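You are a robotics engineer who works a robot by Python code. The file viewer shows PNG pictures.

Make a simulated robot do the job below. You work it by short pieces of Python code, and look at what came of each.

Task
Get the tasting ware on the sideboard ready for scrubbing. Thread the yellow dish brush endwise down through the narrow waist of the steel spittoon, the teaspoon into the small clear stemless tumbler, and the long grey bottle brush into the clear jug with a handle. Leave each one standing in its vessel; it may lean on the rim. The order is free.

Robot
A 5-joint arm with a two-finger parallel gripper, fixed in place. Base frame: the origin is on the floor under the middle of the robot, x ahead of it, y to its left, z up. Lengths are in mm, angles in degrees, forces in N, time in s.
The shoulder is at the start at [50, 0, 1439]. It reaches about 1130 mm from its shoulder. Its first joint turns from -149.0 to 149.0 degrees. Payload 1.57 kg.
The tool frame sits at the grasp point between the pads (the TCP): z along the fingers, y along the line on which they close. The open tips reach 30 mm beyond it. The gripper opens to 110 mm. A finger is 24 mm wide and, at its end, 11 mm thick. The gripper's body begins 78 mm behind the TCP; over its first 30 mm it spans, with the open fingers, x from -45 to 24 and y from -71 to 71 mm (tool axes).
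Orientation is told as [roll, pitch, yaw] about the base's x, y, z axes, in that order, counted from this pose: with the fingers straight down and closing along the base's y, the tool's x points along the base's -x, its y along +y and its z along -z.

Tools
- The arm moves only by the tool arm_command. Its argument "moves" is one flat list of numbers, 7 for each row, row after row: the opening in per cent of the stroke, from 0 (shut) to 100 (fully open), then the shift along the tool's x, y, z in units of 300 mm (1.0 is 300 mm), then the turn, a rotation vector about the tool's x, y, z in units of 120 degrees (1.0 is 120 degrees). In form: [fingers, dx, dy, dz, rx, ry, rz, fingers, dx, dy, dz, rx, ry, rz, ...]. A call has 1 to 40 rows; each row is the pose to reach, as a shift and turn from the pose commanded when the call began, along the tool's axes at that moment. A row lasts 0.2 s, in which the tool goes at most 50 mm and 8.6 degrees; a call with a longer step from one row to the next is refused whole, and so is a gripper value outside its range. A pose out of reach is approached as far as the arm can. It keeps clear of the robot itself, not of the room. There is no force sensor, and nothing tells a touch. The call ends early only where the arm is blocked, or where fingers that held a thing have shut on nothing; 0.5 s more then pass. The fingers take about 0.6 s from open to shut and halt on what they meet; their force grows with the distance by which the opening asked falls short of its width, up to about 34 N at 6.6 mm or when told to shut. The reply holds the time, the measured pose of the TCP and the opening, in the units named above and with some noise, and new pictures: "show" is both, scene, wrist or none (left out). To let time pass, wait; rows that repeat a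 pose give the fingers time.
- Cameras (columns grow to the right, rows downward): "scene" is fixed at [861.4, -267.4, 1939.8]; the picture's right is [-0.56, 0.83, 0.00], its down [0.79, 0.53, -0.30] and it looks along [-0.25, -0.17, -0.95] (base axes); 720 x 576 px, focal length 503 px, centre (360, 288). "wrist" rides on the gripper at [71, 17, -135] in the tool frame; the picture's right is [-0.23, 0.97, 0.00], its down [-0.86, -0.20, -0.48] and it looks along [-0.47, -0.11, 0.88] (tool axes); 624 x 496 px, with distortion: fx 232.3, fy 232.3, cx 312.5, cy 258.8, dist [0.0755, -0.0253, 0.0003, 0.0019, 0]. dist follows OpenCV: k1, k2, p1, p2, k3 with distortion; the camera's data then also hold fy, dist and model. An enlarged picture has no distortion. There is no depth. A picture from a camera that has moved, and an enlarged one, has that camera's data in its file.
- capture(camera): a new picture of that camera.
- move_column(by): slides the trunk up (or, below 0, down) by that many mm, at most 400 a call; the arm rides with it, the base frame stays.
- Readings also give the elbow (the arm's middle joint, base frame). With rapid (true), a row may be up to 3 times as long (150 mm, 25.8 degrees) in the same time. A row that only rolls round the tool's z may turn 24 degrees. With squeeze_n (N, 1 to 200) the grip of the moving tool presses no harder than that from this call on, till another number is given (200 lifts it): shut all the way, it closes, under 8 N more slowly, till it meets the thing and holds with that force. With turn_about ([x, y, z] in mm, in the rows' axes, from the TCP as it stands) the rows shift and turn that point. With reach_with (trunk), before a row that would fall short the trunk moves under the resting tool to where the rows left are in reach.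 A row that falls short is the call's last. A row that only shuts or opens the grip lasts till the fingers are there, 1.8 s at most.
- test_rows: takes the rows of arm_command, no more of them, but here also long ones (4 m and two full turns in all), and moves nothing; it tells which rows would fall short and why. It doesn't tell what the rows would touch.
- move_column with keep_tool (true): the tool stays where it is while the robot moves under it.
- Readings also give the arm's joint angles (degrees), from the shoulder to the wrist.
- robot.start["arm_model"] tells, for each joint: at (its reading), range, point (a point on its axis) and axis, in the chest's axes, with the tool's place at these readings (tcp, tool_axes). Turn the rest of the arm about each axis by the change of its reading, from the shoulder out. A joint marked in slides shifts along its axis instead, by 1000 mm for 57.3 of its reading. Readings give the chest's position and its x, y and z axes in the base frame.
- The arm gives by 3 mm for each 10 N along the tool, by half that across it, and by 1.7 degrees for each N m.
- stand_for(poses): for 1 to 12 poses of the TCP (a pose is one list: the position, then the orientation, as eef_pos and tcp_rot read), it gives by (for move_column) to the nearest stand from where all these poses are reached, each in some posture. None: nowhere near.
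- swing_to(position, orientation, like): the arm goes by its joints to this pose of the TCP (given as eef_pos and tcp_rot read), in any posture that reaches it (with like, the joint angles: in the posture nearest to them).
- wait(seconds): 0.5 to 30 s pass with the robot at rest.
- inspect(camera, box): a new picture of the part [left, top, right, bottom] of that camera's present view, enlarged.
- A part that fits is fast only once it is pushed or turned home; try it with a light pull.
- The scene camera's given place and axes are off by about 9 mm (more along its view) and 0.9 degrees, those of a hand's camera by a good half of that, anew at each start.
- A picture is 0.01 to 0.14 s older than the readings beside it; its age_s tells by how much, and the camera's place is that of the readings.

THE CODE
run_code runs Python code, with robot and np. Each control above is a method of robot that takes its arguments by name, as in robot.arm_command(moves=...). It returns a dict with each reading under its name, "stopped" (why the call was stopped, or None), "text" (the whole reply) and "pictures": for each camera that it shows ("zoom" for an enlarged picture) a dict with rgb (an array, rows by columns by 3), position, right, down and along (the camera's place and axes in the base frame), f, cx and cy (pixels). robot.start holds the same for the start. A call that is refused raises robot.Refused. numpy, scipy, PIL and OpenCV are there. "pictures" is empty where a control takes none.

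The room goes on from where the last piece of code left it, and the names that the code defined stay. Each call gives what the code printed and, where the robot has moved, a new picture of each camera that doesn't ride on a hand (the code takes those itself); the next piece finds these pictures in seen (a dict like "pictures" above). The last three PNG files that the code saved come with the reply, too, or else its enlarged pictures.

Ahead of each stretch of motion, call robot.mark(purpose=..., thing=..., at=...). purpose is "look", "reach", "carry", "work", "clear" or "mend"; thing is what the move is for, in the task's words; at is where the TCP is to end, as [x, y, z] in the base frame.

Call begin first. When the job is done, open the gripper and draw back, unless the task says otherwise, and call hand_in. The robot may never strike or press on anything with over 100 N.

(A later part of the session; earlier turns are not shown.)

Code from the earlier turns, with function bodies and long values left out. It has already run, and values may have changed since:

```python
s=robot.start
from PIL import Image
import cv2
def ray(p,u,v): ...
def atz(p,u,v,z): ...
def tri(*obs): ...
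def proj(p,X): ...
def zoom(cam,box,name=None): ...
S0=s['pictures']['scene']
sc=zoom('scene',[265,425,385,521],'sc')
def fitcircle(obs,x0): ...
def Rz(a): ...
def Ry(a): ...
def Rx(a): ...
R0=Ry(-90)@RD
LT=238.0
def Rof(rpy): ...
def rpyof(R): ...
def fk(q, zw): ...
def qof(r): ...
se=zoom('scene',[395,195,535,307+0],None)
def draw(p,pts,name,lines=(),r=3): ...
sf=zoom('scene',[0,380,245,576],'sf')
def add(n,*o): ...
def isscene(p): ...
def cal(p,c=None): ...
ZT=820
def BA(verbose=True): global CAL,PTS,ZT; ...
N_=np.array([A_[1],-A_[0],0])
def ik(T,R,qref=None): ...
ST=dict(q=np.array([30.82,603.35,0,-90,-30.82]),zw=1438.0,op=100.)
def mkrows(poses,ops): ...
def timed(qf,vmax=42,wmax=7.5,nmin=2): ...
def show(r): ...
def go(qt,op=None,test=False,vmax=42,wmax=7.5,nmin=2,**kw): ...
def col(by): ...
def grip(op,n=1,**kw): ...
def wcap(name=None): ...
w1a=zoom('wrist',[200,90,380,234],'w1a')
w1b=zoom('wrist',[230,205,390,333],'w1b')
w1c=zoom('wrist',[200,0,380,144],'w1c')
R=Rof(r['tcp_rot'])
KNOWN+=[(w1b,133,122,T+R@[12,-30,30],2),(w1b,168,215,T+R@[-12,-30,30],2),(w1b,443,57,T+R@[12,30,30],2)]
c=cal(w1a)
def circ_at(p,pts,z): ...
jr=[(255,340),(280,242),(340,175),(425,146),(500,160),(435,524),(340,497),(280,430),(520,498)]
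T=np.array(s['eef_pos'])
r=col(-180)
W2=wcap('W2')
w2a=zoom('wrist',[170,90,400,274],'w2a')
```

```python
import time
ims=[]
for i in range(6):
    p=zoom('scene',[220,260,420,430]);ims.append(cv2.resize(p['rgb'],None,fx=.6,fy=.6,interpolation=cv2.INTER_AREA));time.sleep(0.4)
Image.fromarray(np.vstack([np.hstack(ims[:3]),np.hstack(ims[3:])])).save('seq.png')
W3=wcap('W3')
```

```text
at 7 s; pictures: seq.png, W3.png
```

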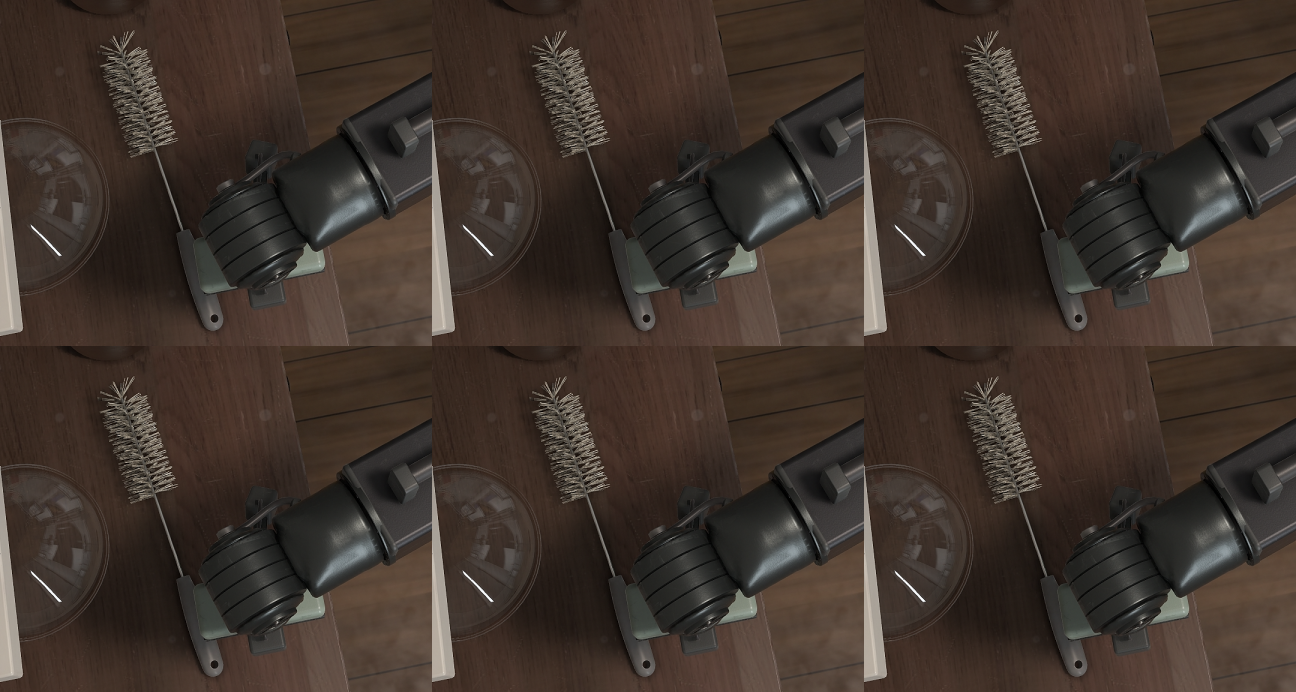

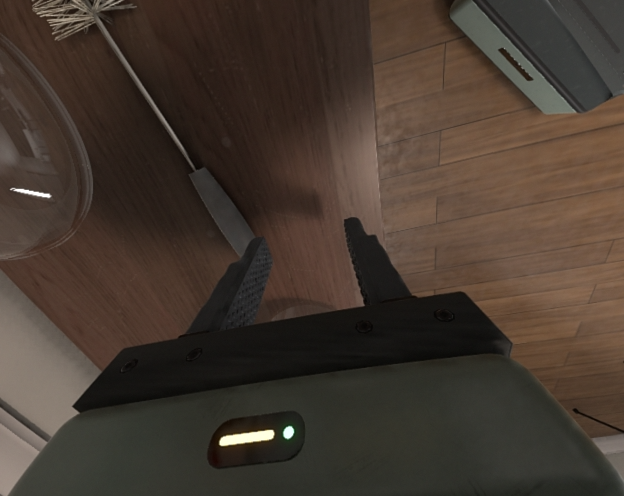

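```python
add('T5',(w2a,152,138));add('T6',(w2a,108,384))
BA(False)
w3a=zoom('wrist',[20,0,380,288],'w3a')
s3a=zoom('scene',[220,265,420,425],'s3a')
S3=robot.capture(camera='scene')['pictures']['scene']
d=np.abs(S3['rgb'].astype(int)-S0['rgb'].astype(int)).max(2)
Image.fromarray(np.clip(d*5,0,255).astype(np.uint8)).save('diff.png')
```

```text
cal [-9.72 -2.78 19.78  0.25 -0.21  0.37  3.99 -3.34  1.31 -0.45  0.09 -0.27] ZT 799.1 +- 3.0 cost 17.6 105
at 7 s; pictures: w3a.png, s3a.png, diff.png
```

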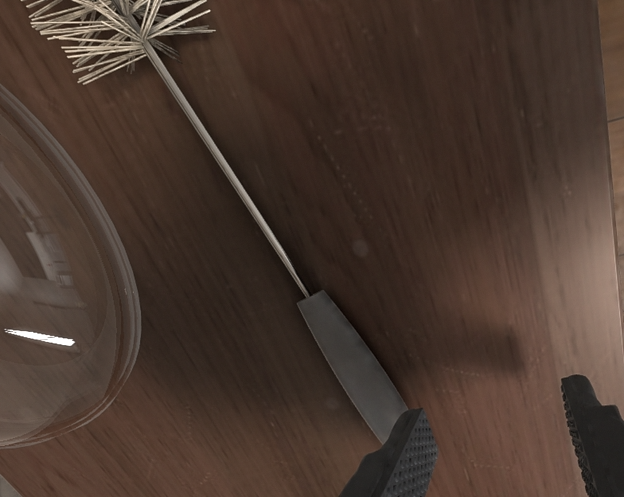

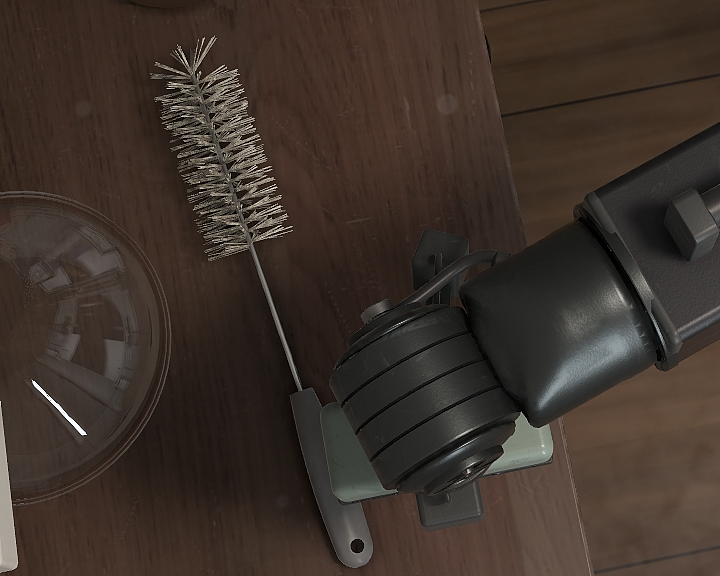

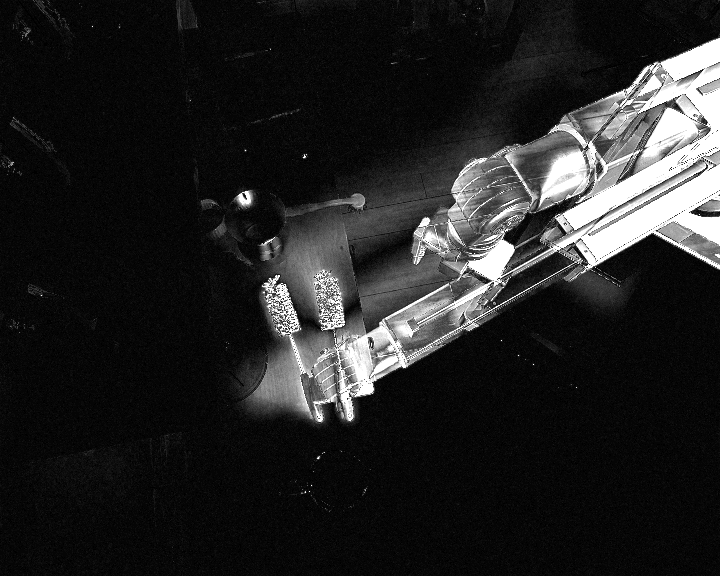

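```python
add('b2_neck',(s3a,301,391),(w3a,310,297));add('b2_br',(s3a,250,243),(w3a,145,42))
BA()
hz=PTS['bb_hole'][2]
hole=atz(cal(s3a),357.5,546,hz);neck=PTS['b2_neck'];tip=atz(cal(s3a),193,77,PTS['bb_tip'][2]);tip2=atz(cal(s3a),183,45,PTS['bb_tip'][2])
print(hole,neck,tip,tip2)
d=hole-tip;yaw=np.degrees(np.arctan2(d[1],d[0]));print(yaw,np.linalg.norm(hole-tip2))
u=d/np.linalg.norm(d)
print('jug floor wrist',circ_at(cal(w1b),[(320,321),(255,303),(385,297),(222,262),(412,250)],ZT+8))
print('jug floor scene',circ_at(cal(sc),[(312,320),(590,310),(465,463),(360,422),(555,420),(345,222)],ZT+8))
for z in (900,930,960,990,1020): print('jug rim',circ_at(cal(sc),jr,z),'handle',atz(cal(sc),82,395,z-40),'spout',atz(cal(sc),648,288,z))
print('decanter',circ_at(cal(s3a),[(20,191),(110,222),(171,335),(140,438),(50,498)],ZT+25))
for L in (40,50):
    G=neck+u*L;R=Rof([0,0,yaw]);print(L,G,ik(G,R))
    for n,X in dict(jug=[925,-290,990],handle=atz(cal(sc),82,395,950),handle2=atz(cal(sc),90,355,950)).items(): print(n,R.T@(np.array(X)-G))
```

```text
cal [-9.73 -2.45 19.29  0.27 -0.22  0.35  3.97 -3.4   1.1  -0.47  0.09 -0.28] ZT 799.0 +- 3.0 cost 17.7 113
sp_tip [ 335.8 -764.3  819.1] [3.2 4.2 4.9] [3.3, 3.7]
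sp_neck [ 367.  -798.   814.4] [2.9 4.1 3.9] [0.2, 0.3]
sp_end [ 432.4 -864.8  801.1] [2.9 4.3 4.1] [0.4, 0.8]
T1 [ 407.4 -751.1  799. ] [2.5 3.5 3. ] [0.5, 1.5]
T2 [ 344.5 -853.2  799. ] [2.9 4.3 3. ] [0.7, 1.1]
T3 [ 363.  -867.8  799. ] [2.9 4.3 3. ] [0.5, 0.8]
Tknot [ 504.6 -578.9  799. ] [1.9 2.4 3. ] [0.2, 0.5]
bb_hole [ 817.8 -342.4  816. ] [1.2 1.  4. ] [0.7, 1.1, 1.1]
bb_neck [ 748.9 -412.2  819.5] [1.2 1.2 4. ] [0.5, 0.6, 0.9]
bb_br [ 680.6 -477.9  826.3] [1.4 1.5 3.8] [0.3, 0.5, 0.4]
bb_tip [ 597.8 -558.6  838.7] [1.8 2.2 3.9] [1.2, 2.9]
T4 [ 596.5 -508.4  799. ] [1.6 1.9 3. ] [0.7, 1.6]
T5 [ 771.6 -467.9  799. ] [1.4 1.2 3. ] [0.2, 0.8, 1.8, 1.0]
T6 [ 859.6 -449.7  799. ] [1.6 1.1 3. ] [0.2, 0.8, 1.6, 1.0]
b2_neck [ 800.8 -475.3  818.4] [1.6 1.4 3.5] [0.3, 0.3]
b2_br [ 744.7 -553.9  824.7] [1.6 1.9 3.2] [0.3, 0.1]
known [array([ 1.2, -0.8]), array([ 4.2, -1. ]), array([-1.1,  0. ]), array([3.1, 0.8]), array([-4.4, -2.6]), array([ 3.6, -2.9]), array([5.4, 7.4]), array([-4.6, -3.3])]
[ 856.2  -394.43  816.01] [ 800.79 -475.25  818.4 ] [ 679.93 -643.56  838.68] [ 666.38 -661.62  838.68]
54.71846119342931 328.5419354746221
jug floor wrist [ 925.96 -289.23  806.99   49.76    0.12]
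jug floor scene [ 931.23 -288.35  806.99   48.22    0.76]
jug rim [ 933.49 -289.94  900.     55.96    0.17] handle [1016.3  -374.58  860.  ] spout [ 884.66 -240.37  900.  ]
jug rim [ 931.33 -289.65  930.     54.31    0.17] handle [1011.89 -371.91  890.  ] spout [ 883.94 -241.54  930.  ]
jug rim [ 929.18 -289.35  960.     52.67    0.16] handle [1007.48 -369.24  920.  ] spout [ 883.22 -242.7   960.  ]
jug rim [ 927.03 -289.06  990.     51.03    0.16] handle [1003.07 -366.56  950.  ] spout [ 882.5  -243.86  990.  ]
jug rim [ 924.87 -288.77 1020.     49.39    0.15] handle [ 998.65 -363.89  980.  ] spout [ 881.78 -245.03 1020.  ]
decanter [ 876.7  -636.25  823.99   96.3     1.34]
40 [ 823.83 -442.69  815.43] (array([ 29.77, 891.51,   0.  , -90.  , -84.49]), np.float64(1053.4340779707204))
jug [-183.08    5.61 -174.57]
handle [-165.67 -102.34 -134.57]
handle2 [-155.88  -96.62 -134.57]
50 [ 829.59 -434.55  814.69] (array([ 29.14, 892.52,   0.  , -90.  , -83.85]), np.float64(1052.693477270866))
jug [-173.11    5.61 -175.31]
handle [-155.7  -102.34 -135.31]
handle2 [-145.9   -96.62 -135.31]
at 7 s; pictures: none, as the robot has not moved
```

```python
G=np.array([829.6,-434.3,890]);q,zw=ik(G,Rof([0,0,54.8]))
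robot.mark(purpose='reach',thing='long grey bottle brush',at=[830,-434,834])
r=go(q)
W4=wcap('W4');w4a=zoom('wrist',[170,90,400,274],'w4a');w4b=zoom('wrist',[170,0,400,184],'w4b')
for n in ('b2_neck','b2_br','T5','T6'): print(n,proj(cal(w4a),PTS[n]),proj(cal(w4b),PTS[n]))
print(proj(cal(w4a),hole))
```

```text
4 rows: every row is in reach
{'time_s': 8.2, 'eef_pos': [830.4, -435.2, 891.0], 'tcp_rot': [0.1, 0.1, 54.7], 'opening': 60.2, 'joint angles': [29.1, 0.0, 0.0, 21.4, -0.1, -90.0, -83.8], 'chest position': [0.3, 0.1, 1129.5], 'stopped': None}
  expected [ 829.6 -434.3  890. ] [-0.   0.  54.8] err [ 0.8 -0.9  1. ] 0.17
b2_neck [[335.5  204.07]] [[335.45 440.33]]
b2_br [[ 223.   -240.85]] [[222.39  -6.82]]
T5 [[416.76 138.82]] [[417.12 374.75]]
T6 [[291.16 368.93]] [[290.89 606.01]]
[[406.69 470.96]]
at 8 s; pictures: scene, W4.png, w4a.png, w4b.png
```

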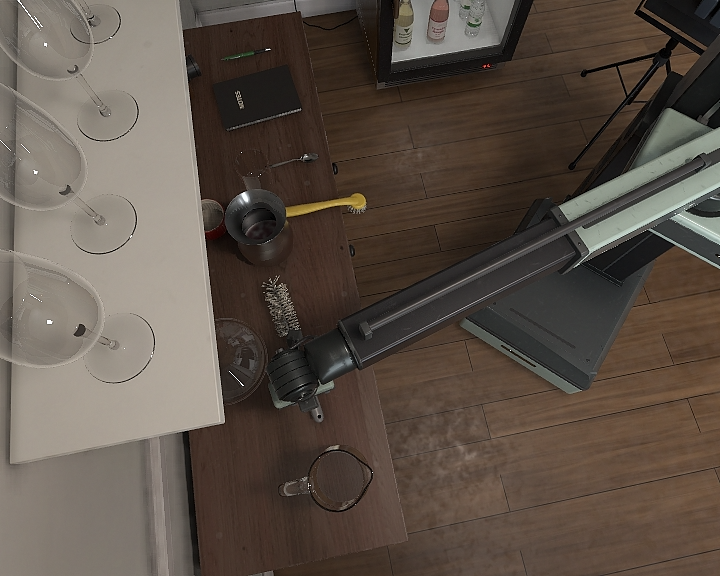

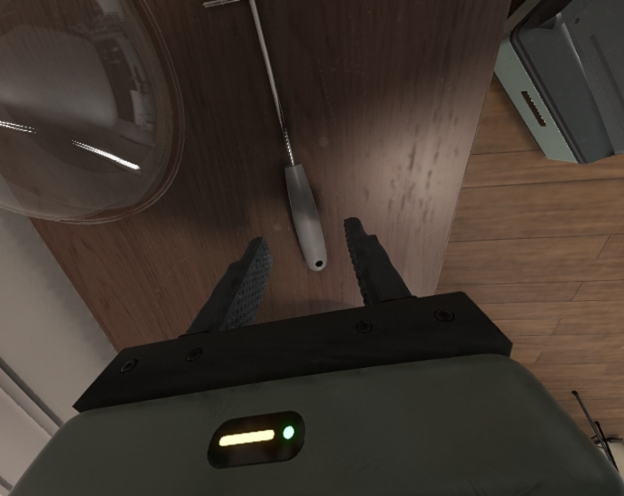

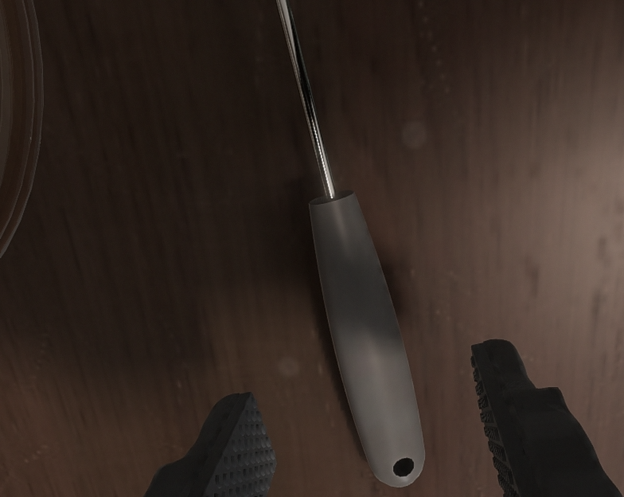

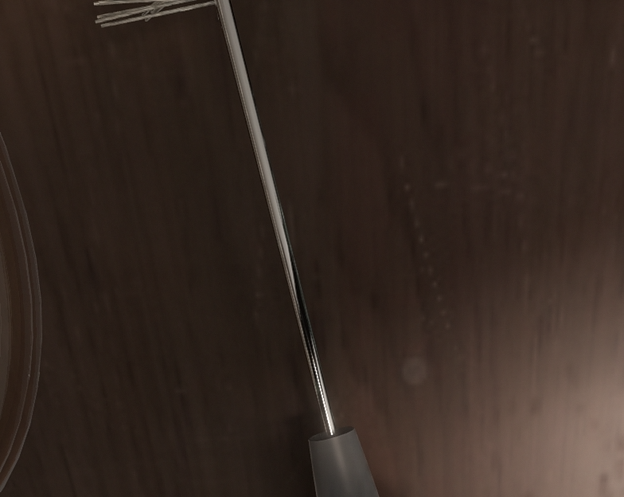

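```python
add('b2_neck',(w4a,332,199));add('T5',(w4a,414,135));add('T6',(w4a,287,365));add('b2_hole',(s3a,357.5,546),(w4a,403.5,467))
BA(False);print({n:PTS[n] for n in('b2_neck','b2_hole','b2_br')},W4['position'],W2['position'])
T,R=fk(ST['q'],ST['zw']);print([R.T@(PTS[n]-T) for n in('b2_neck','b2_hole')])
if abs(ZT-799)<3:
    r=col(round(ZT+35.5-891))
    W5=wcap('W5');w5a=zoom('wrist',[170,70,420,270],'w5a')
    for n in ('b2_neck','T5','T6'): print(n,proj(cal(w5a),PTS[n]))
```

```text
cal [-9.61 -2.03 14.98  0.34 -0.25  0.4   3.98 -3.19  1.08 -0.34 -0.02 -0.23] ZT 795.9 +- 2.5 cost 21.5 123
{'b2_neck': array([ 801.13, -477.12,  815.01]), 'b2_hole': array([ 857.07, -395.69,  812.71]), 'b2_br': array([ 744.65, -555.83,  823.01])} [ 774.  -483.8 1027.5] [ 727.4 -412.5 1027.8]
[array([51.4 , -1.42, 74.99]), array([-47.38,  -0.19,  77.29])]
at 8 s; pictures: none, as the robot has not moved
```

```python
r=col(-59)
W5=wcap('W5');w5a=zoom('wrist',[170,70,420,270],'w5a')
for n in ('b2_neck','T5','T6'): print(n,proj(cal(w5a),PTS[n]))
print(W5['position'])
```

```text
{'time_s': 9.4, 'eef_pos': [830.3, -434.6, 832.4], 'tcp_rot': [-0.1, 0.1, 54.5], 'opening': 60.2, 'joint angles': [29.1, 0.0, 0.0, 21.3, -0.1, -89.9, -83.7], 'chest position': [0.7, -1.1, 1068.4], 'stopped': None}
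  expected [ 829.6 -434.3  831. ] [-0.   0.  54.8] err [ 0.7 -0.3  1.4] 0.33
b2_neck [[287.29 265.49]]
T5 [[389.81 183.83]]
T6 [[240.96 452.82]]
[ 774.2 -483.5  967.2]
at 9 s; pictures: scene, W5.png, w5a.png
```

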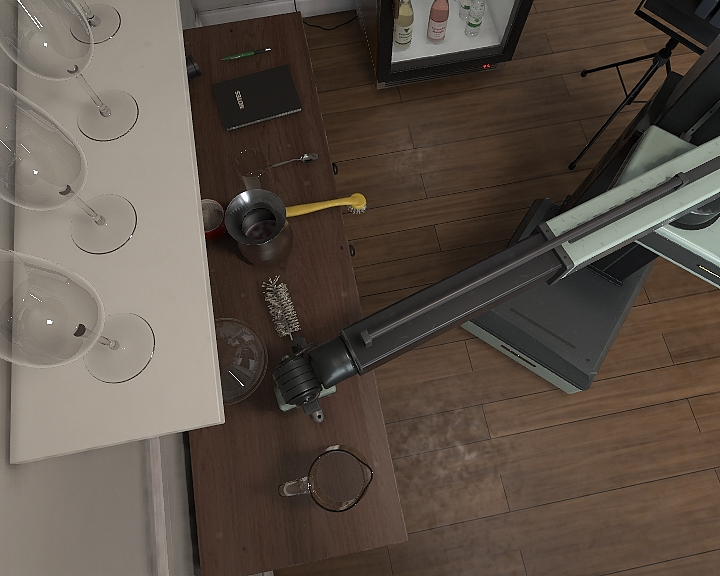

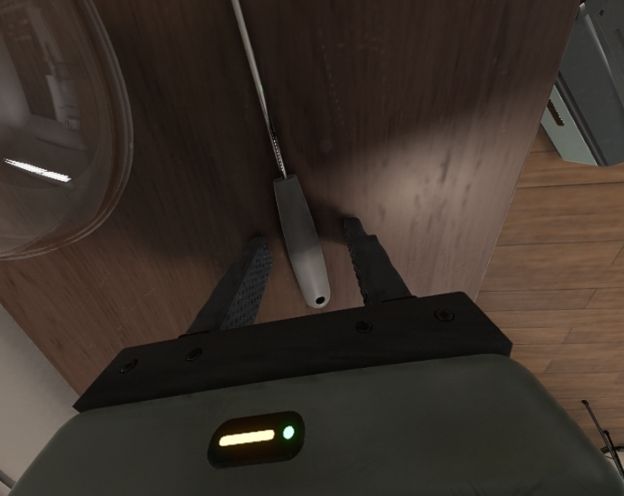

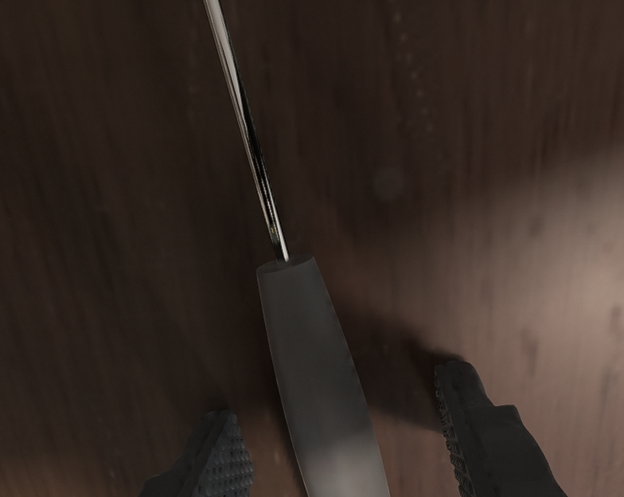

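```python
w5b=zoom('wrist',[220,190,400,334],'w5b')
add('b2_neck',(w5a,286,261));add('T5',(w5a,388,183))
r=grip(0)
W6=wcap('W6');w6a=zoom('wrist',[130,0,500,330],'w6a')
```

```text
{'time_s': 10.2, 'eef_pos': [830.5, -434.7, 832.4], 'tcp_rot': [-0.1, 0.1, 54.5], 'opening': 23.3, 'joint angles': [29.1, 0.0, 0.0, 21.4, -0.1, -89.9, -83.7], 'chest position': [0.7, -1.1, 1068.5], 'stopped': None}
  expected [ 829.6 -434.3  831. ] [-0.   0.  54.8] err [ 0.9 -0.4  1.4] 0.33
at 10 s; pictures: scene, w5b.png, W6.png, w6a.png
```

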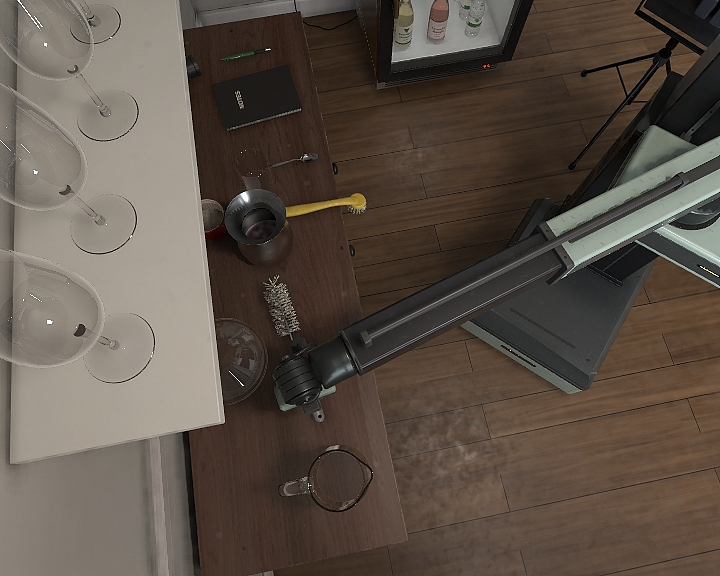

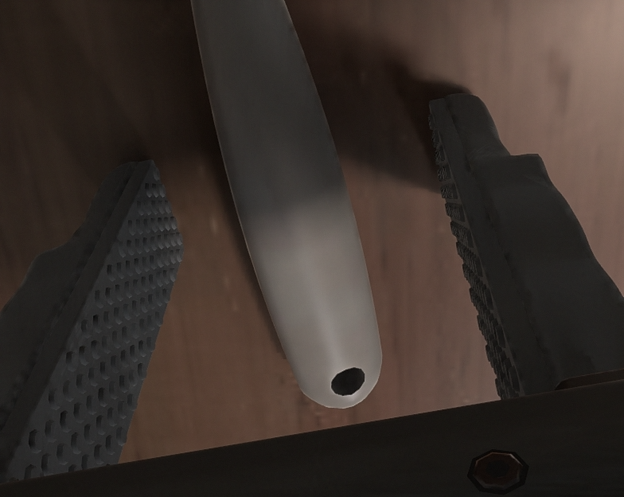

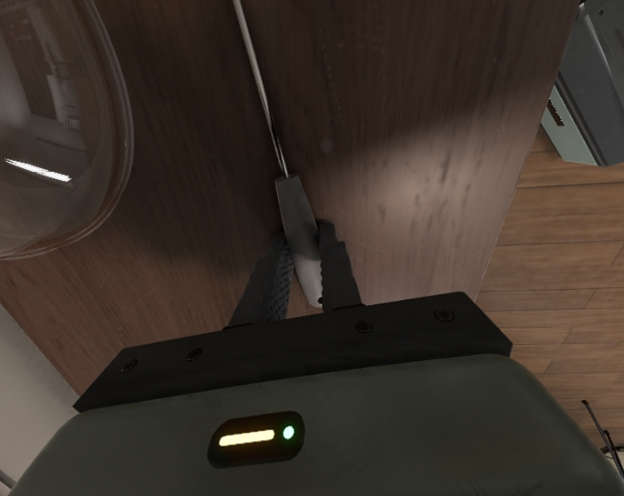

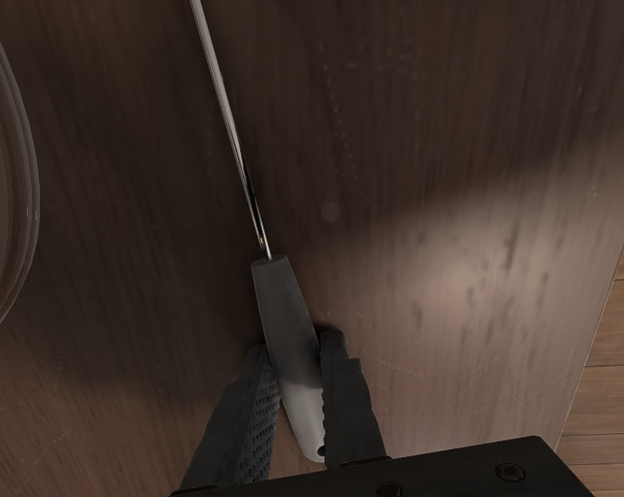

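```python
add('b2_hole',(w5b,348,381));BA(False)
T6_,R6_=np.array([830.2,-434.6,831.5]),Rof([0,0.1,54.6])
print([R6_.T@(PTS[n]-T6_) for n in('b2_neck','b2_hole','b2_br')])
robot.mark(purpose='carry',thing='long grey bottle brush',at=[925,-288,1085])
r=col(300)
W7=wcap('W7');w7a=zoom('wrist',[130,0,500,330],'w7a');w7b=zoom('wrist',[230,205,390,333],'w7b')
```

```text
cal [-9.55 -1.32 13.64  0.39 -0.26  0.37  4.24 -3.05  1.03 -0.28 -0.07 -0.28] ZT 795.5 +- 2.4 cost 23.8 129
[array([51.95, -1.12, 17.89]), array([-47.22,   0.33,  18.79]), array([148.74,  -0.77,   9.06])]
{'time_s': 14.0, 'eef_pos': [830.0, -434.7, 1131.5], 'tcp_rot': [-0.1, 0.0, 54.5], 'opening': 23.2, 'joint angles': [29.1, 0.0, 0.0, 21.3, 0.0, -89.9, -83.7], 'chest position': [0.1, -0.4, 1371.0], 'stopped': None}
  expected [ 829.6 -434.3 1131. ] [-0.   0.  54.8] err [ 0.4 -0.4  0.5] 0.32
at 14 s; pictures: scene, W7.png, w7a.png, w7b.png
```

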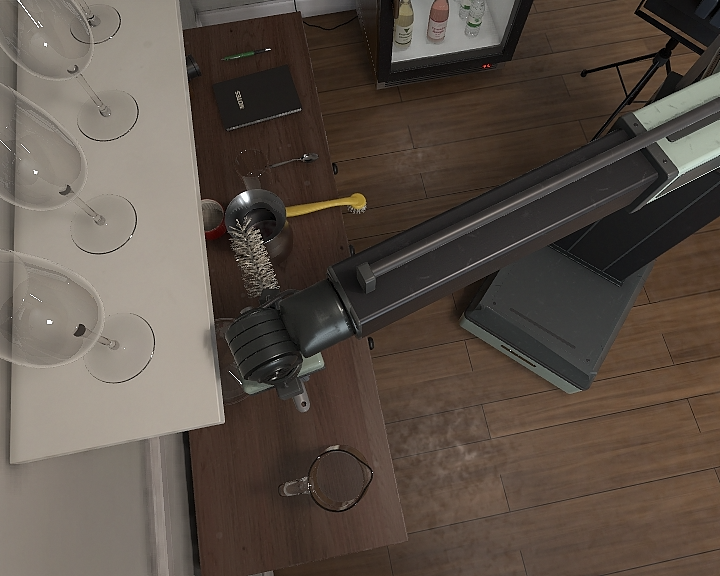

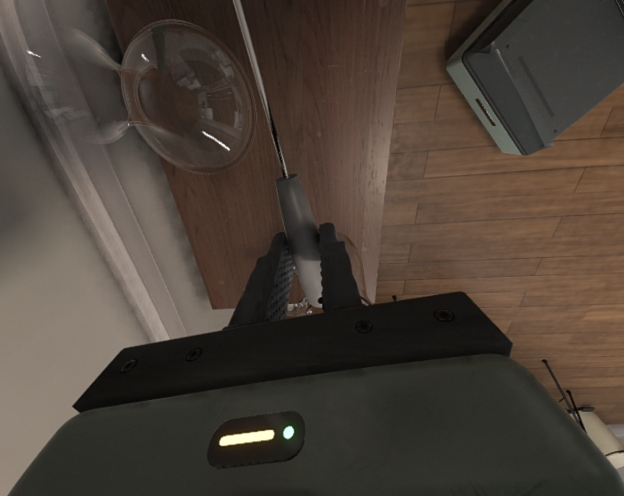

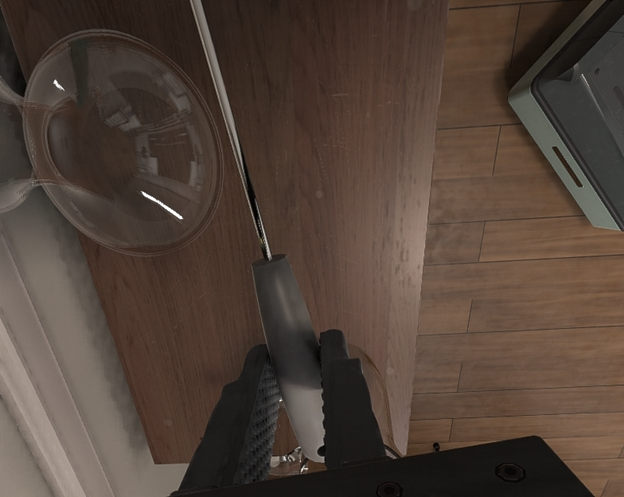

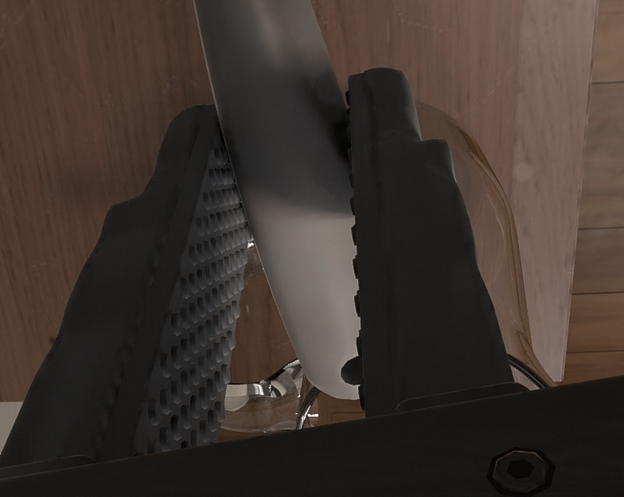

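```python
s7=zoom('scene',[190,200,390,430],'s7')
print('corner',tri((cal(S0),408,540),(cal(w7b),564,381)))
print(fitcircle([(cal(sc),[(261,340),(285,246),(344,180),(425,152),(498,166),(435,518),(344,492),(285,427),(517,493)]),(cal(w7b),[(298,428),(316,393),(510,360)])],[927,-289,990,50]))
print('spout',tri((cal(sc),640,270),(cal(w7b),546,386)))
c=cal(W7)
print('dec base',circ_at(c,[(163,19),(257,118),(205,173),(122,85),(225,50),(150,148)],ZT+25))
for z in (950,1000,1050,1100): print(z,proj(c,[878,-638,z]))
tipT=np.array([280,0,-3.]);neckT=np.array([52,-1,18.]);endT=np.array([-56,0,27.])
T,R=fk(ST['q'],ST['zw']);draw(cal(s7),[T+R@x for x in(tipT,[257,0,-1],neckT,endT)],'s7')
Image.fromarray(zoom('wrist',[0,0,270,215])['rgb']).save('w7c.png')
```

```text
corner (array([ 954.5, -107. ,  797.3]), [0.8, 0.8])
(array([ 927.4, -288.9, 1004.5,   48.9]), array([ 0.3, -0.1,  0. ,  0.1, -0.3,  0.1, -0.1, -0.2, -0. ,  0.4, -0.4,  0.3]))
spout (array([ 885.6, -250.3,  975.3]), [5.0, 5.0])
dec base [ 879.17 -642.46  820.46   98.87    2.67]
950 [[141.15 101.18]]
1000 [[106.17  95.75]]
1050 [[54.89 88.54]]
1100 [[-20.06  81.88]]
at 14 s; pictures: s7.png, w7c.png
```

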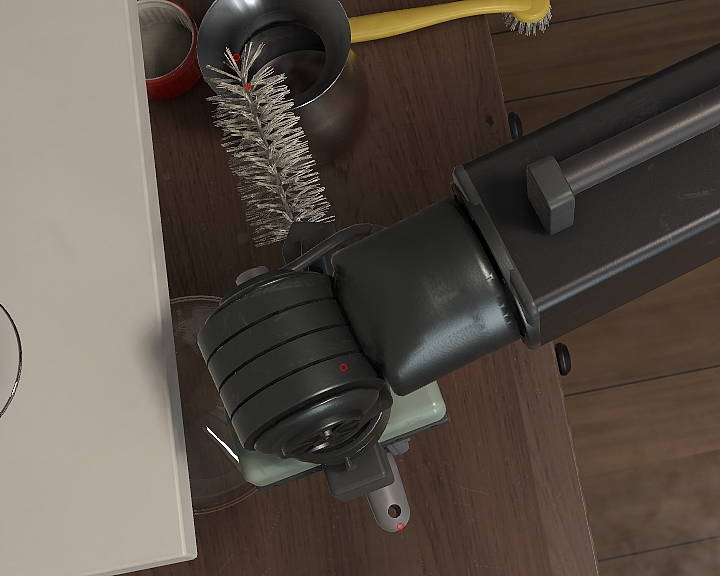

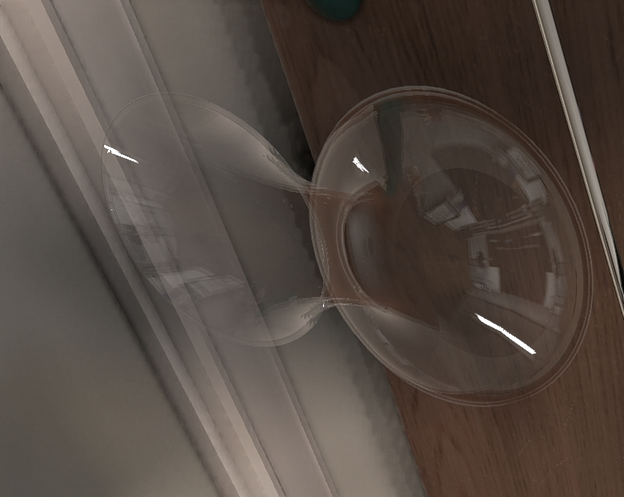

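```python
def radial(P): return np.hypot(P[0]-50,P[1])
def ang(P): return -np.degrees(np.arctan2(P[1],P[0]-50))
JUG=np.array([927.3,-289.0])
qa=ST['q'].copy();qb=np.array([ang(JUG),radial(JUG)-259.4,0,5.2,0])
def qf(t):
    q=qa+(qb-qa)*t
    rt=qa[1]+(radial(JUG)-qa[1])*t**2
    q[1]=rt-260.5*np.cos(np.radians(q[3]))
    return q
for t in np.linspace(0,1,11):
    q=qf(t);T,R=fk(q,ST['zw']);body=[T+R@np.array([x,y,z]) for x in(-45,24) for y in(-75,75) for z in(-78,-150)]+[T+R@endT]
    print(q,T,'tip',T+R@tipT,'maxN',max(b@N_ for b in body).round())
r=go(qf,vmax=42,wmax=7)
W8=wcap('W8');s8=zoom('scene',[230,380,470,572],'s8')
```

```text
[ 29.12 892.41   0.   -90.   -83.92] [ 829.6 -434.3 1131. ] tip [ 668.2 -663.1 1134. ] maxN 971.0
[ 28.03 849.64   0.   -80.48 -75.53] [ 834.7  -417.81 1134.28] tip [ 645.94 -624.45 1125.66] maxN 948.0
[ 26.94 808.68   0.   -70.96 -67.14] [ 840.11 -401.6  1144.02] tip [ 630.66 -584.56 1111.37] maxN 927.0
[ 25.85 770.68   0.   -61.44 -58.74] [ 845.93 -385.71 1159.96] tip [ 625.43 -544.84 1093.14] maxN 908.0
[ 24.77 736.74   0.   -51.92 -50.35] [ 852.27 -370.12 1181.66] tip [ 632.58 -506.2  1073.83] maxN 891.0
[ 23.68 707.86   0.   -42.4  -41.96] [ 859.23 -354.84 1208.52] tip [ 653.44 -469.03 1056.79] maxN 889.0
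[ 22.59 684.89   0.   -32.88 -33.57] [ 866.9  -339.85 1239.79] tip [ 688.16 -433.17 1045.49] maxN 885.0
[ 21.5  668.58   0.   -23.36 -25.18] [ 875.35 -325.11 1274.63] tip [ 735.65 -398.1  1043.19] maxN 880.0
[ 20.41 659.48   0.   -13.84 -16.78] [ 884.66 -310.58 1312.07] tip [ 793.63 -362.98 1052.5 ] maxN 873.0
[ 19.32 657.97   0.    -4.32  -8.39] [ 894.87 -296.23 1351.07] tip [ 858.84 -326.9  1075.08] maxN 866.0
[ 18.23 664.25   0.     5.2    0.  ] [ 906.02 -281.99 1390.57] tip [ 927.28 -288.99 1111.45] maxN 859.0
20 rows: every row is in reach
{'time_s': 18.5, 'eef_pos': [905.7, -281.8, 1390.7], 'tcp_rot': [-178.9, -84.9, 160.7], 'opening': 23.2, 'joint angles': [18.2, 0.0, 0.0, 8.2, 0.3, 5.1, -0.4], 'chest position': [-0.0, -0.3, 1370.5], 'stopped': None}
  expected [ 906.02 -281.99 1390.57] [-180.    -84.8   161.77] err [-0.32  0.19  0.13] 0.14
at 18 s; pictures: scene, W8.png, s8.png
```

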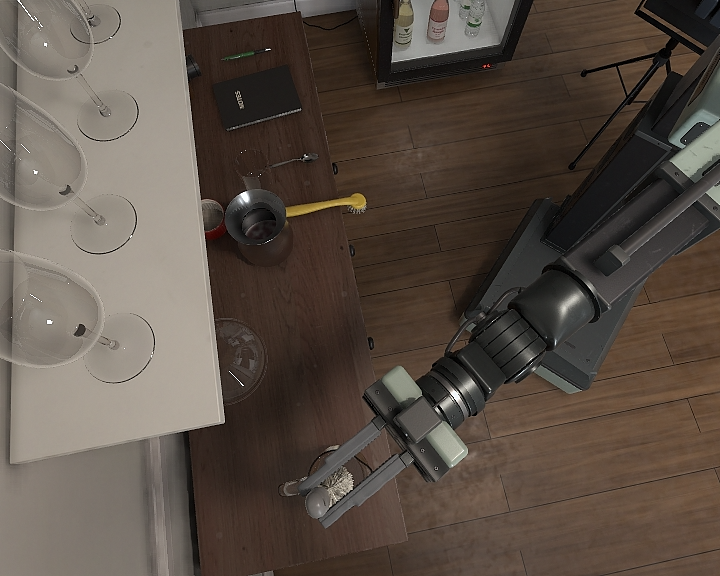

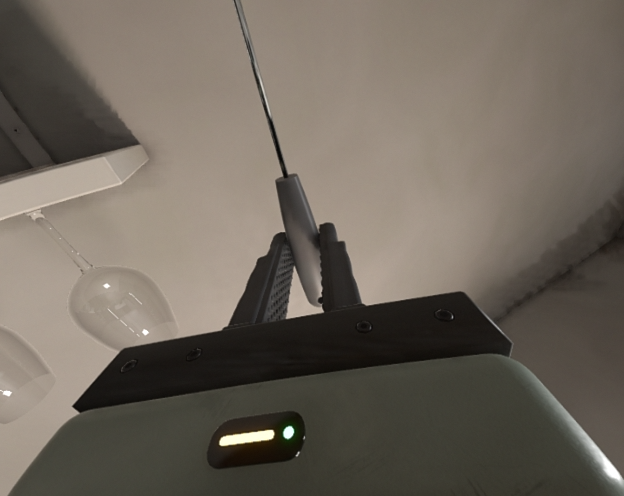

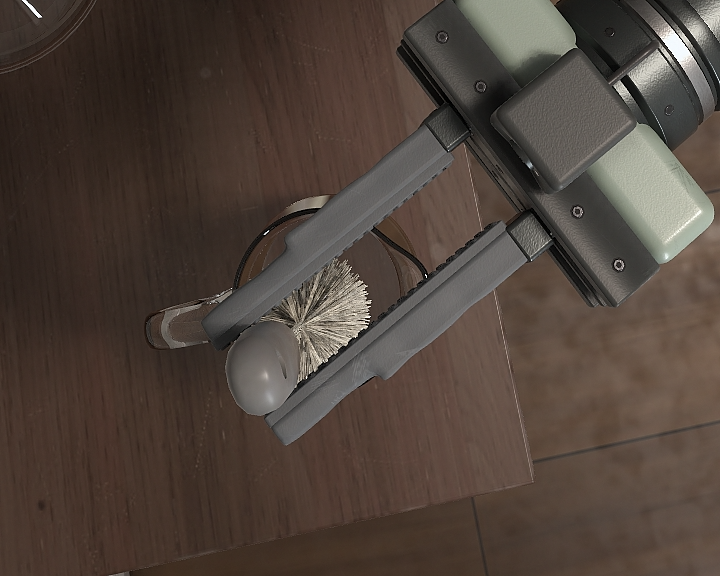

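```python
T,R=fk(ST['q'],ST['zw'])
c=cal(s8)
print('head top centre',atz(c,300,328,T[2]-149),'expected',T+R@[149,-1,9])
print('bristle ring',circ_at(c,[(337,259),(370,310),(362,280),(300,385),(275,305)],T[2]-200))
def ring(C,r,n=40): return [np.array(C)+[r*np.cos(a),r*np.sin(a),0] for a in np.linspace(0,2*np.pi,n)]
draw(c,[T+R@np.array([-12,y,30]) for y in(-11.6,11.6,-22,22)]+[T+R@[149,-1,9]],'s8',lines=[ring(T+R@[149,-1,9],31),ring(T+R@[257,0,-1],28)])
w8a=zoom('wrist',[0,100,200,260],'w8a')
print('shelf corner top',tri((cal(sf),646,122),(cal(W8),122,183)),'bottom',tri((cal(sf),660,125),(cal(W8),107,154)))
```

```text
head top centre [ 924.58 -287.61 1241.57] expected [ 927.04 -289.97 1243.  ]
bristle ring [ 922.04 -281.17 1190.57   25.55    2.36]
shelf corner top (array([ 927. , -433.6, 1330.4]), [0.7, 0.7]) bottom (array([ 928.2, -432.7, 1309.7]), [0.6, 0.6])
at 18 s; pictures: s8.png, w8a.png
```

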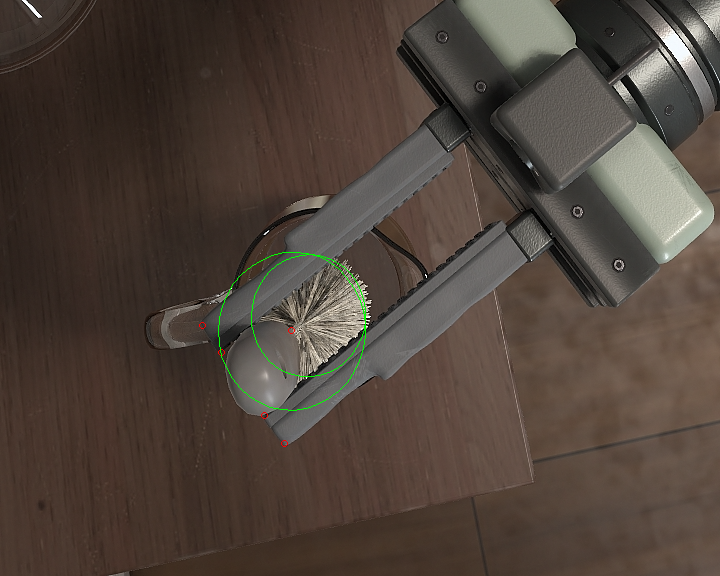

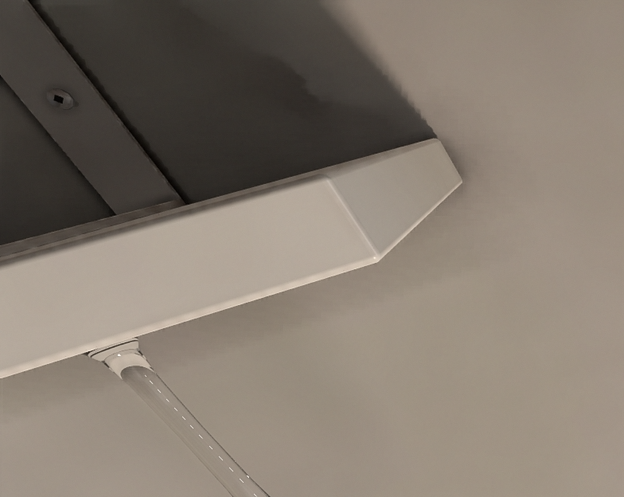

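```python
KNOWN+=[(s8,287,446,T+R@[-12,22.6,30],2.0),(s8,220,350,T+R@[-12,-11.6,30],2.0)]
r=col(-243)
s9=zoom('scene',[250,390,450,550],'s9');W9=wcap()
T,R=fk(ST['q'],ST['zw']);print('tip',T+R@tipT)
print('wrist change',np.abs(W9['rgb'][150:300,270:330].astype(int)-W8['rgb'][150:300,270:330]).mean())
Image.fromarray(W9['rgb']).save('W9.png')
def qpoint(pt,XY,pitch):
    # joints (roll=spin=0) that put tool point pt above XY
    v=Ry(-pitch)@R0@(np.array(pt,float)+[0,0,LT]);rr=radial(XY)
    return np.array([ang(XY)+np.degrees(np.arcsin(v[1]/rr)),np.sqrt(rr*rr-v[1]**2)-v[0],0,pitch,0])
def er(P): v=np.array([P[0]-50,P[1]]);return v/np.linalg.norm(v)
qlean=lambda t:qpoint(tipT,JUG-13*t*er(JUG),5.2-15*t)
for t in(0,.5,1):
    T,R=fk(qlean(t),ST['zw']);print(qlean(t),T,T+R@tipT,radial(T+R@[80,0,15])-radial(JUG),(T+R@[80,0,15])[2])
go(qlean,test=True,vmax=14)
```

```text
{'time_s': 21.6, 'eef_pos': [905.0, -282.2, 1147.0], 'tcp_rot': [180.0, -85.0, 161.8], 'opening': 23.2, 'joint angles': [18.3, 0.0, 0.0, 8.3, -0.2, 5.1, 0.2], 'chest position': [0.2, -0.0, 1126.0], 'stopped': None}
  expected [ 906.02 -281.99 1147.57] [-180.    -84.8   161.77] err [-1.02 -0.21 -0.57] 0.2
tip [ 927.28 -288.99  868.45]
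wrist change 9.183333333333334
[ 18.23 664.27   0.     5.2    0.  ] [ 906.03 -281.99 1147.57] [ 927.3  -289.    868.45] -0.2005968644685936 1069.2592909007606
[ 18.23 693.6    0.    -2.3    0.  ] [ 934.65 -291.42 1116.45] [ 921.13 -286.97  836.79] 19.511857618571867 1035.9111048801064
[ 18.23 726.76   0.    -9.8    0.  ] [ 963.03 -300.77 1085.49] [ 914.95 -284.93  810.09] 38.77924200590928 1004.1043648323146
9 rows: every row is in reach
at 22 s; pictures: scene, s9.png, W9.png
```

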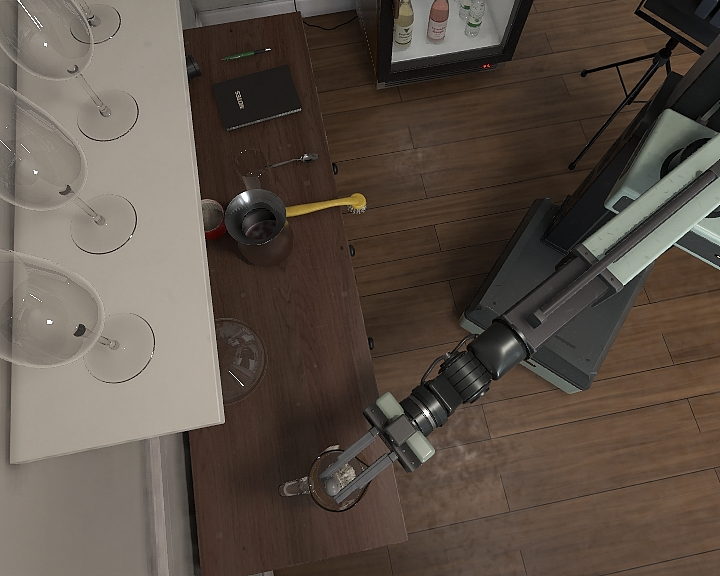

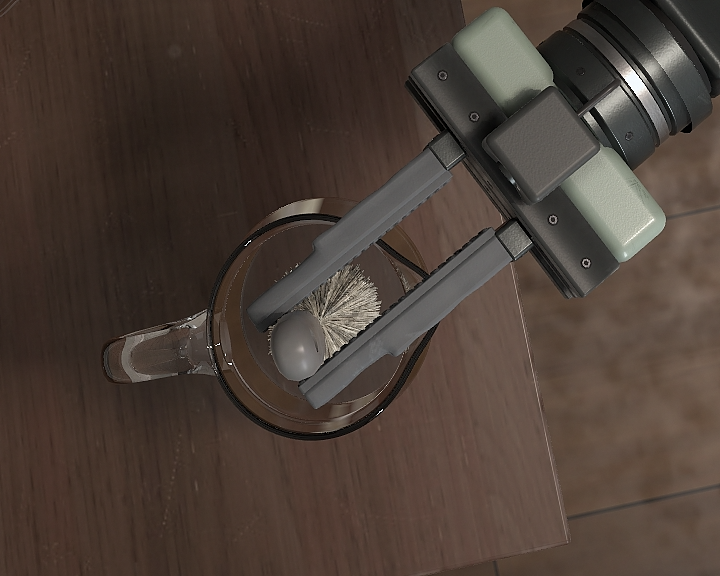

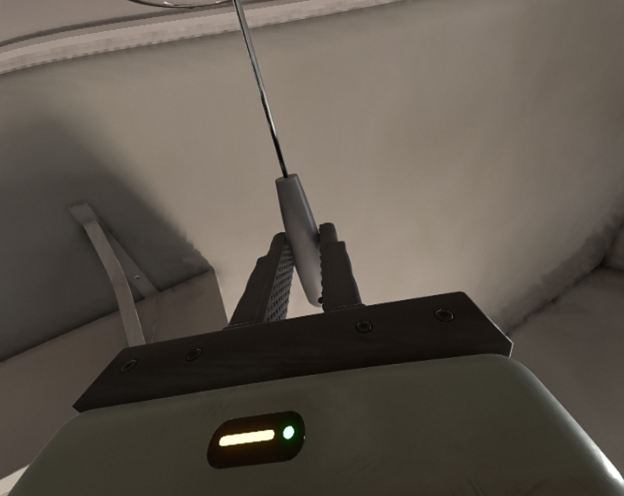

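```python
print('rim pred',[proj(cal(W9),[*(JUG-49*er(JUG)),z]) for z in(995,1004,1012)],[proj(cal(W9),[*(JUG+49*er(JUG)),z]) for z in(995,1004,1012)])
r=go(qlean,vmax=18)
W10=wcap('W10');s10=zoom('scene',[250,390,450,550],'s10')
w10a=zoom('wrist',[110,0,430,256]);draw(cal(w10a),[],'w10a',lines=[ring([*JUG,1004],49)])
```

```text
rim pred [array([[214.48, -32.49]]), array([[ 178.47, -129.27]]), array([[ 177.84, -124.34]])] [array([[238.71, -51.78]]), array([[244.96, -27.33]]), array([[250.31,  -6.4 ]])]
7 rows: every row is in reach
{'time_s': 23.4, 'eef_pos': [962.2, -301.4, 1085.7], 'tcp_rot': [0.0, -80.1, -18.3], 'opening': 23.2, 'joint angles': [18.2, 0.0, 0.0, 11.8, -0.3, -9.9, 0.3], 'chest position': [0.3, -0.0, 1126.4], 'stopped': None}
  expected [ 963.03 -300.77 1085.49] [ -0.   -80.2  -18.23] err [-0.83 -0.63  0.21] 0.12
at 23 s; pictures: scene, W10.png, s10.png, w10a.png
```

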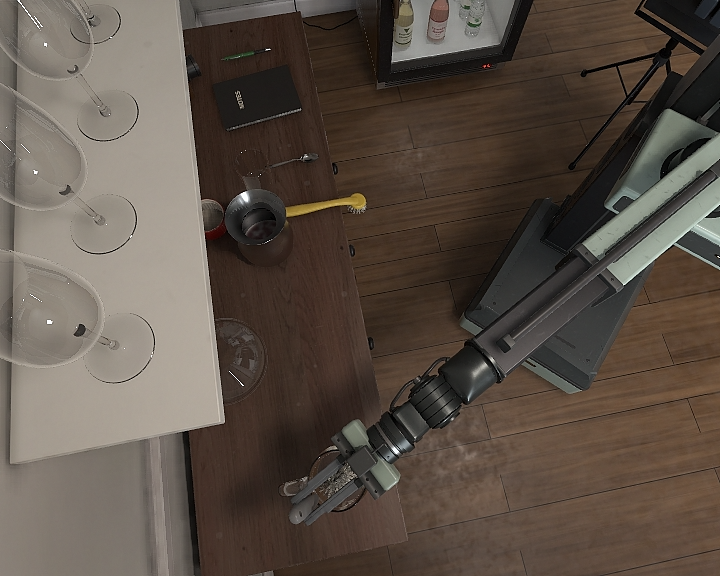

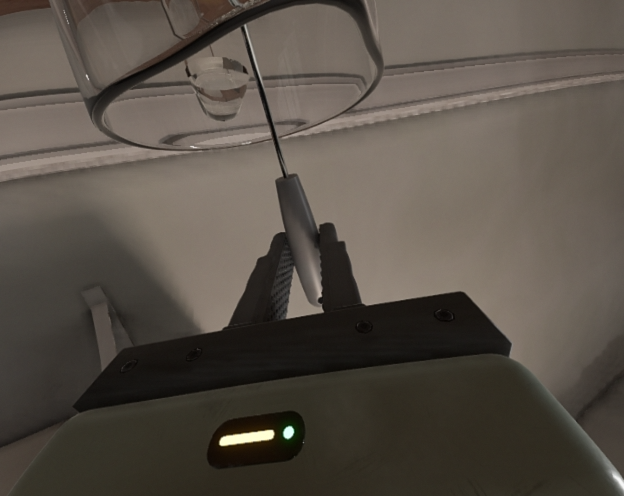

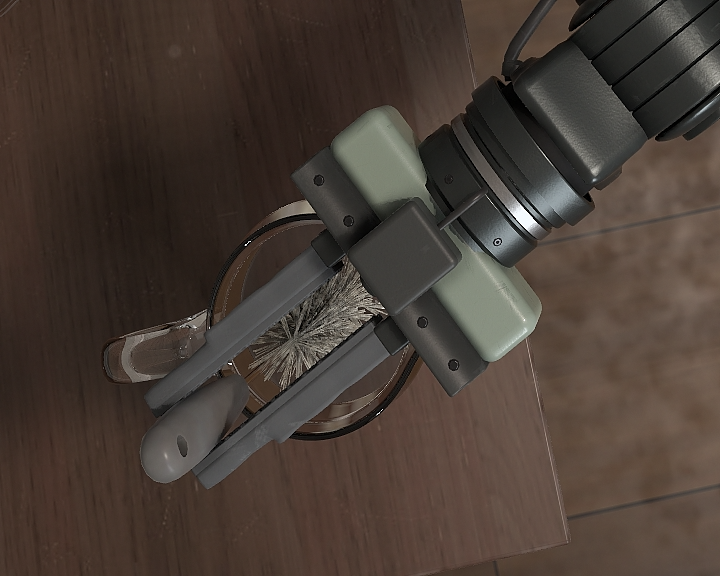

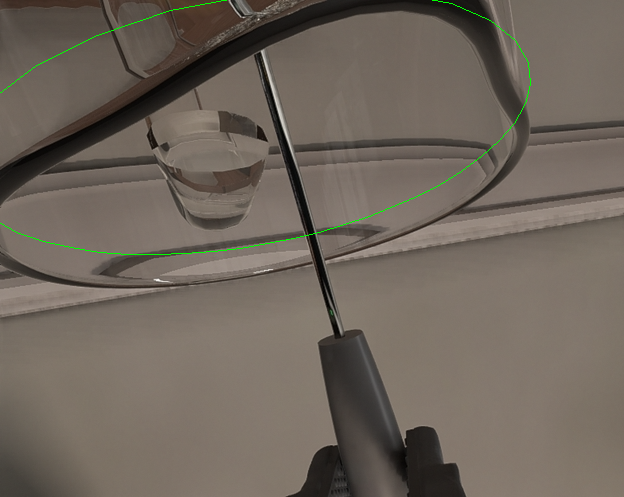

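```python
robot.mark(purpose='clear',thing='long grey bottle brush',at=[963,-301,1086])
r=grip(45)
W11=wcap('W11');s11=zoom('scene',[250,390,450,550],'s11')
```

```text
{'time_s': 24.1, 'eef_pos': [962.3, -301.3, 1085.6], 'tcp_rot': [0.0, -80.1, -18.3], 'opening': 49.2, 'joint angles': [18.2, 0.0, 0.0, 11.8, -0.3, -9.9, 0.3], 'chest position': [0.2, -0.0, 1126.4], 'stopped': None}
  expected [ 963.03 -300.77 1085.49] [ -0.   -80.2  -18.23] err [-0.73 -0.53  0.11] 0.12
at 24 s; pictures: scene, W11.png, s11.png
```

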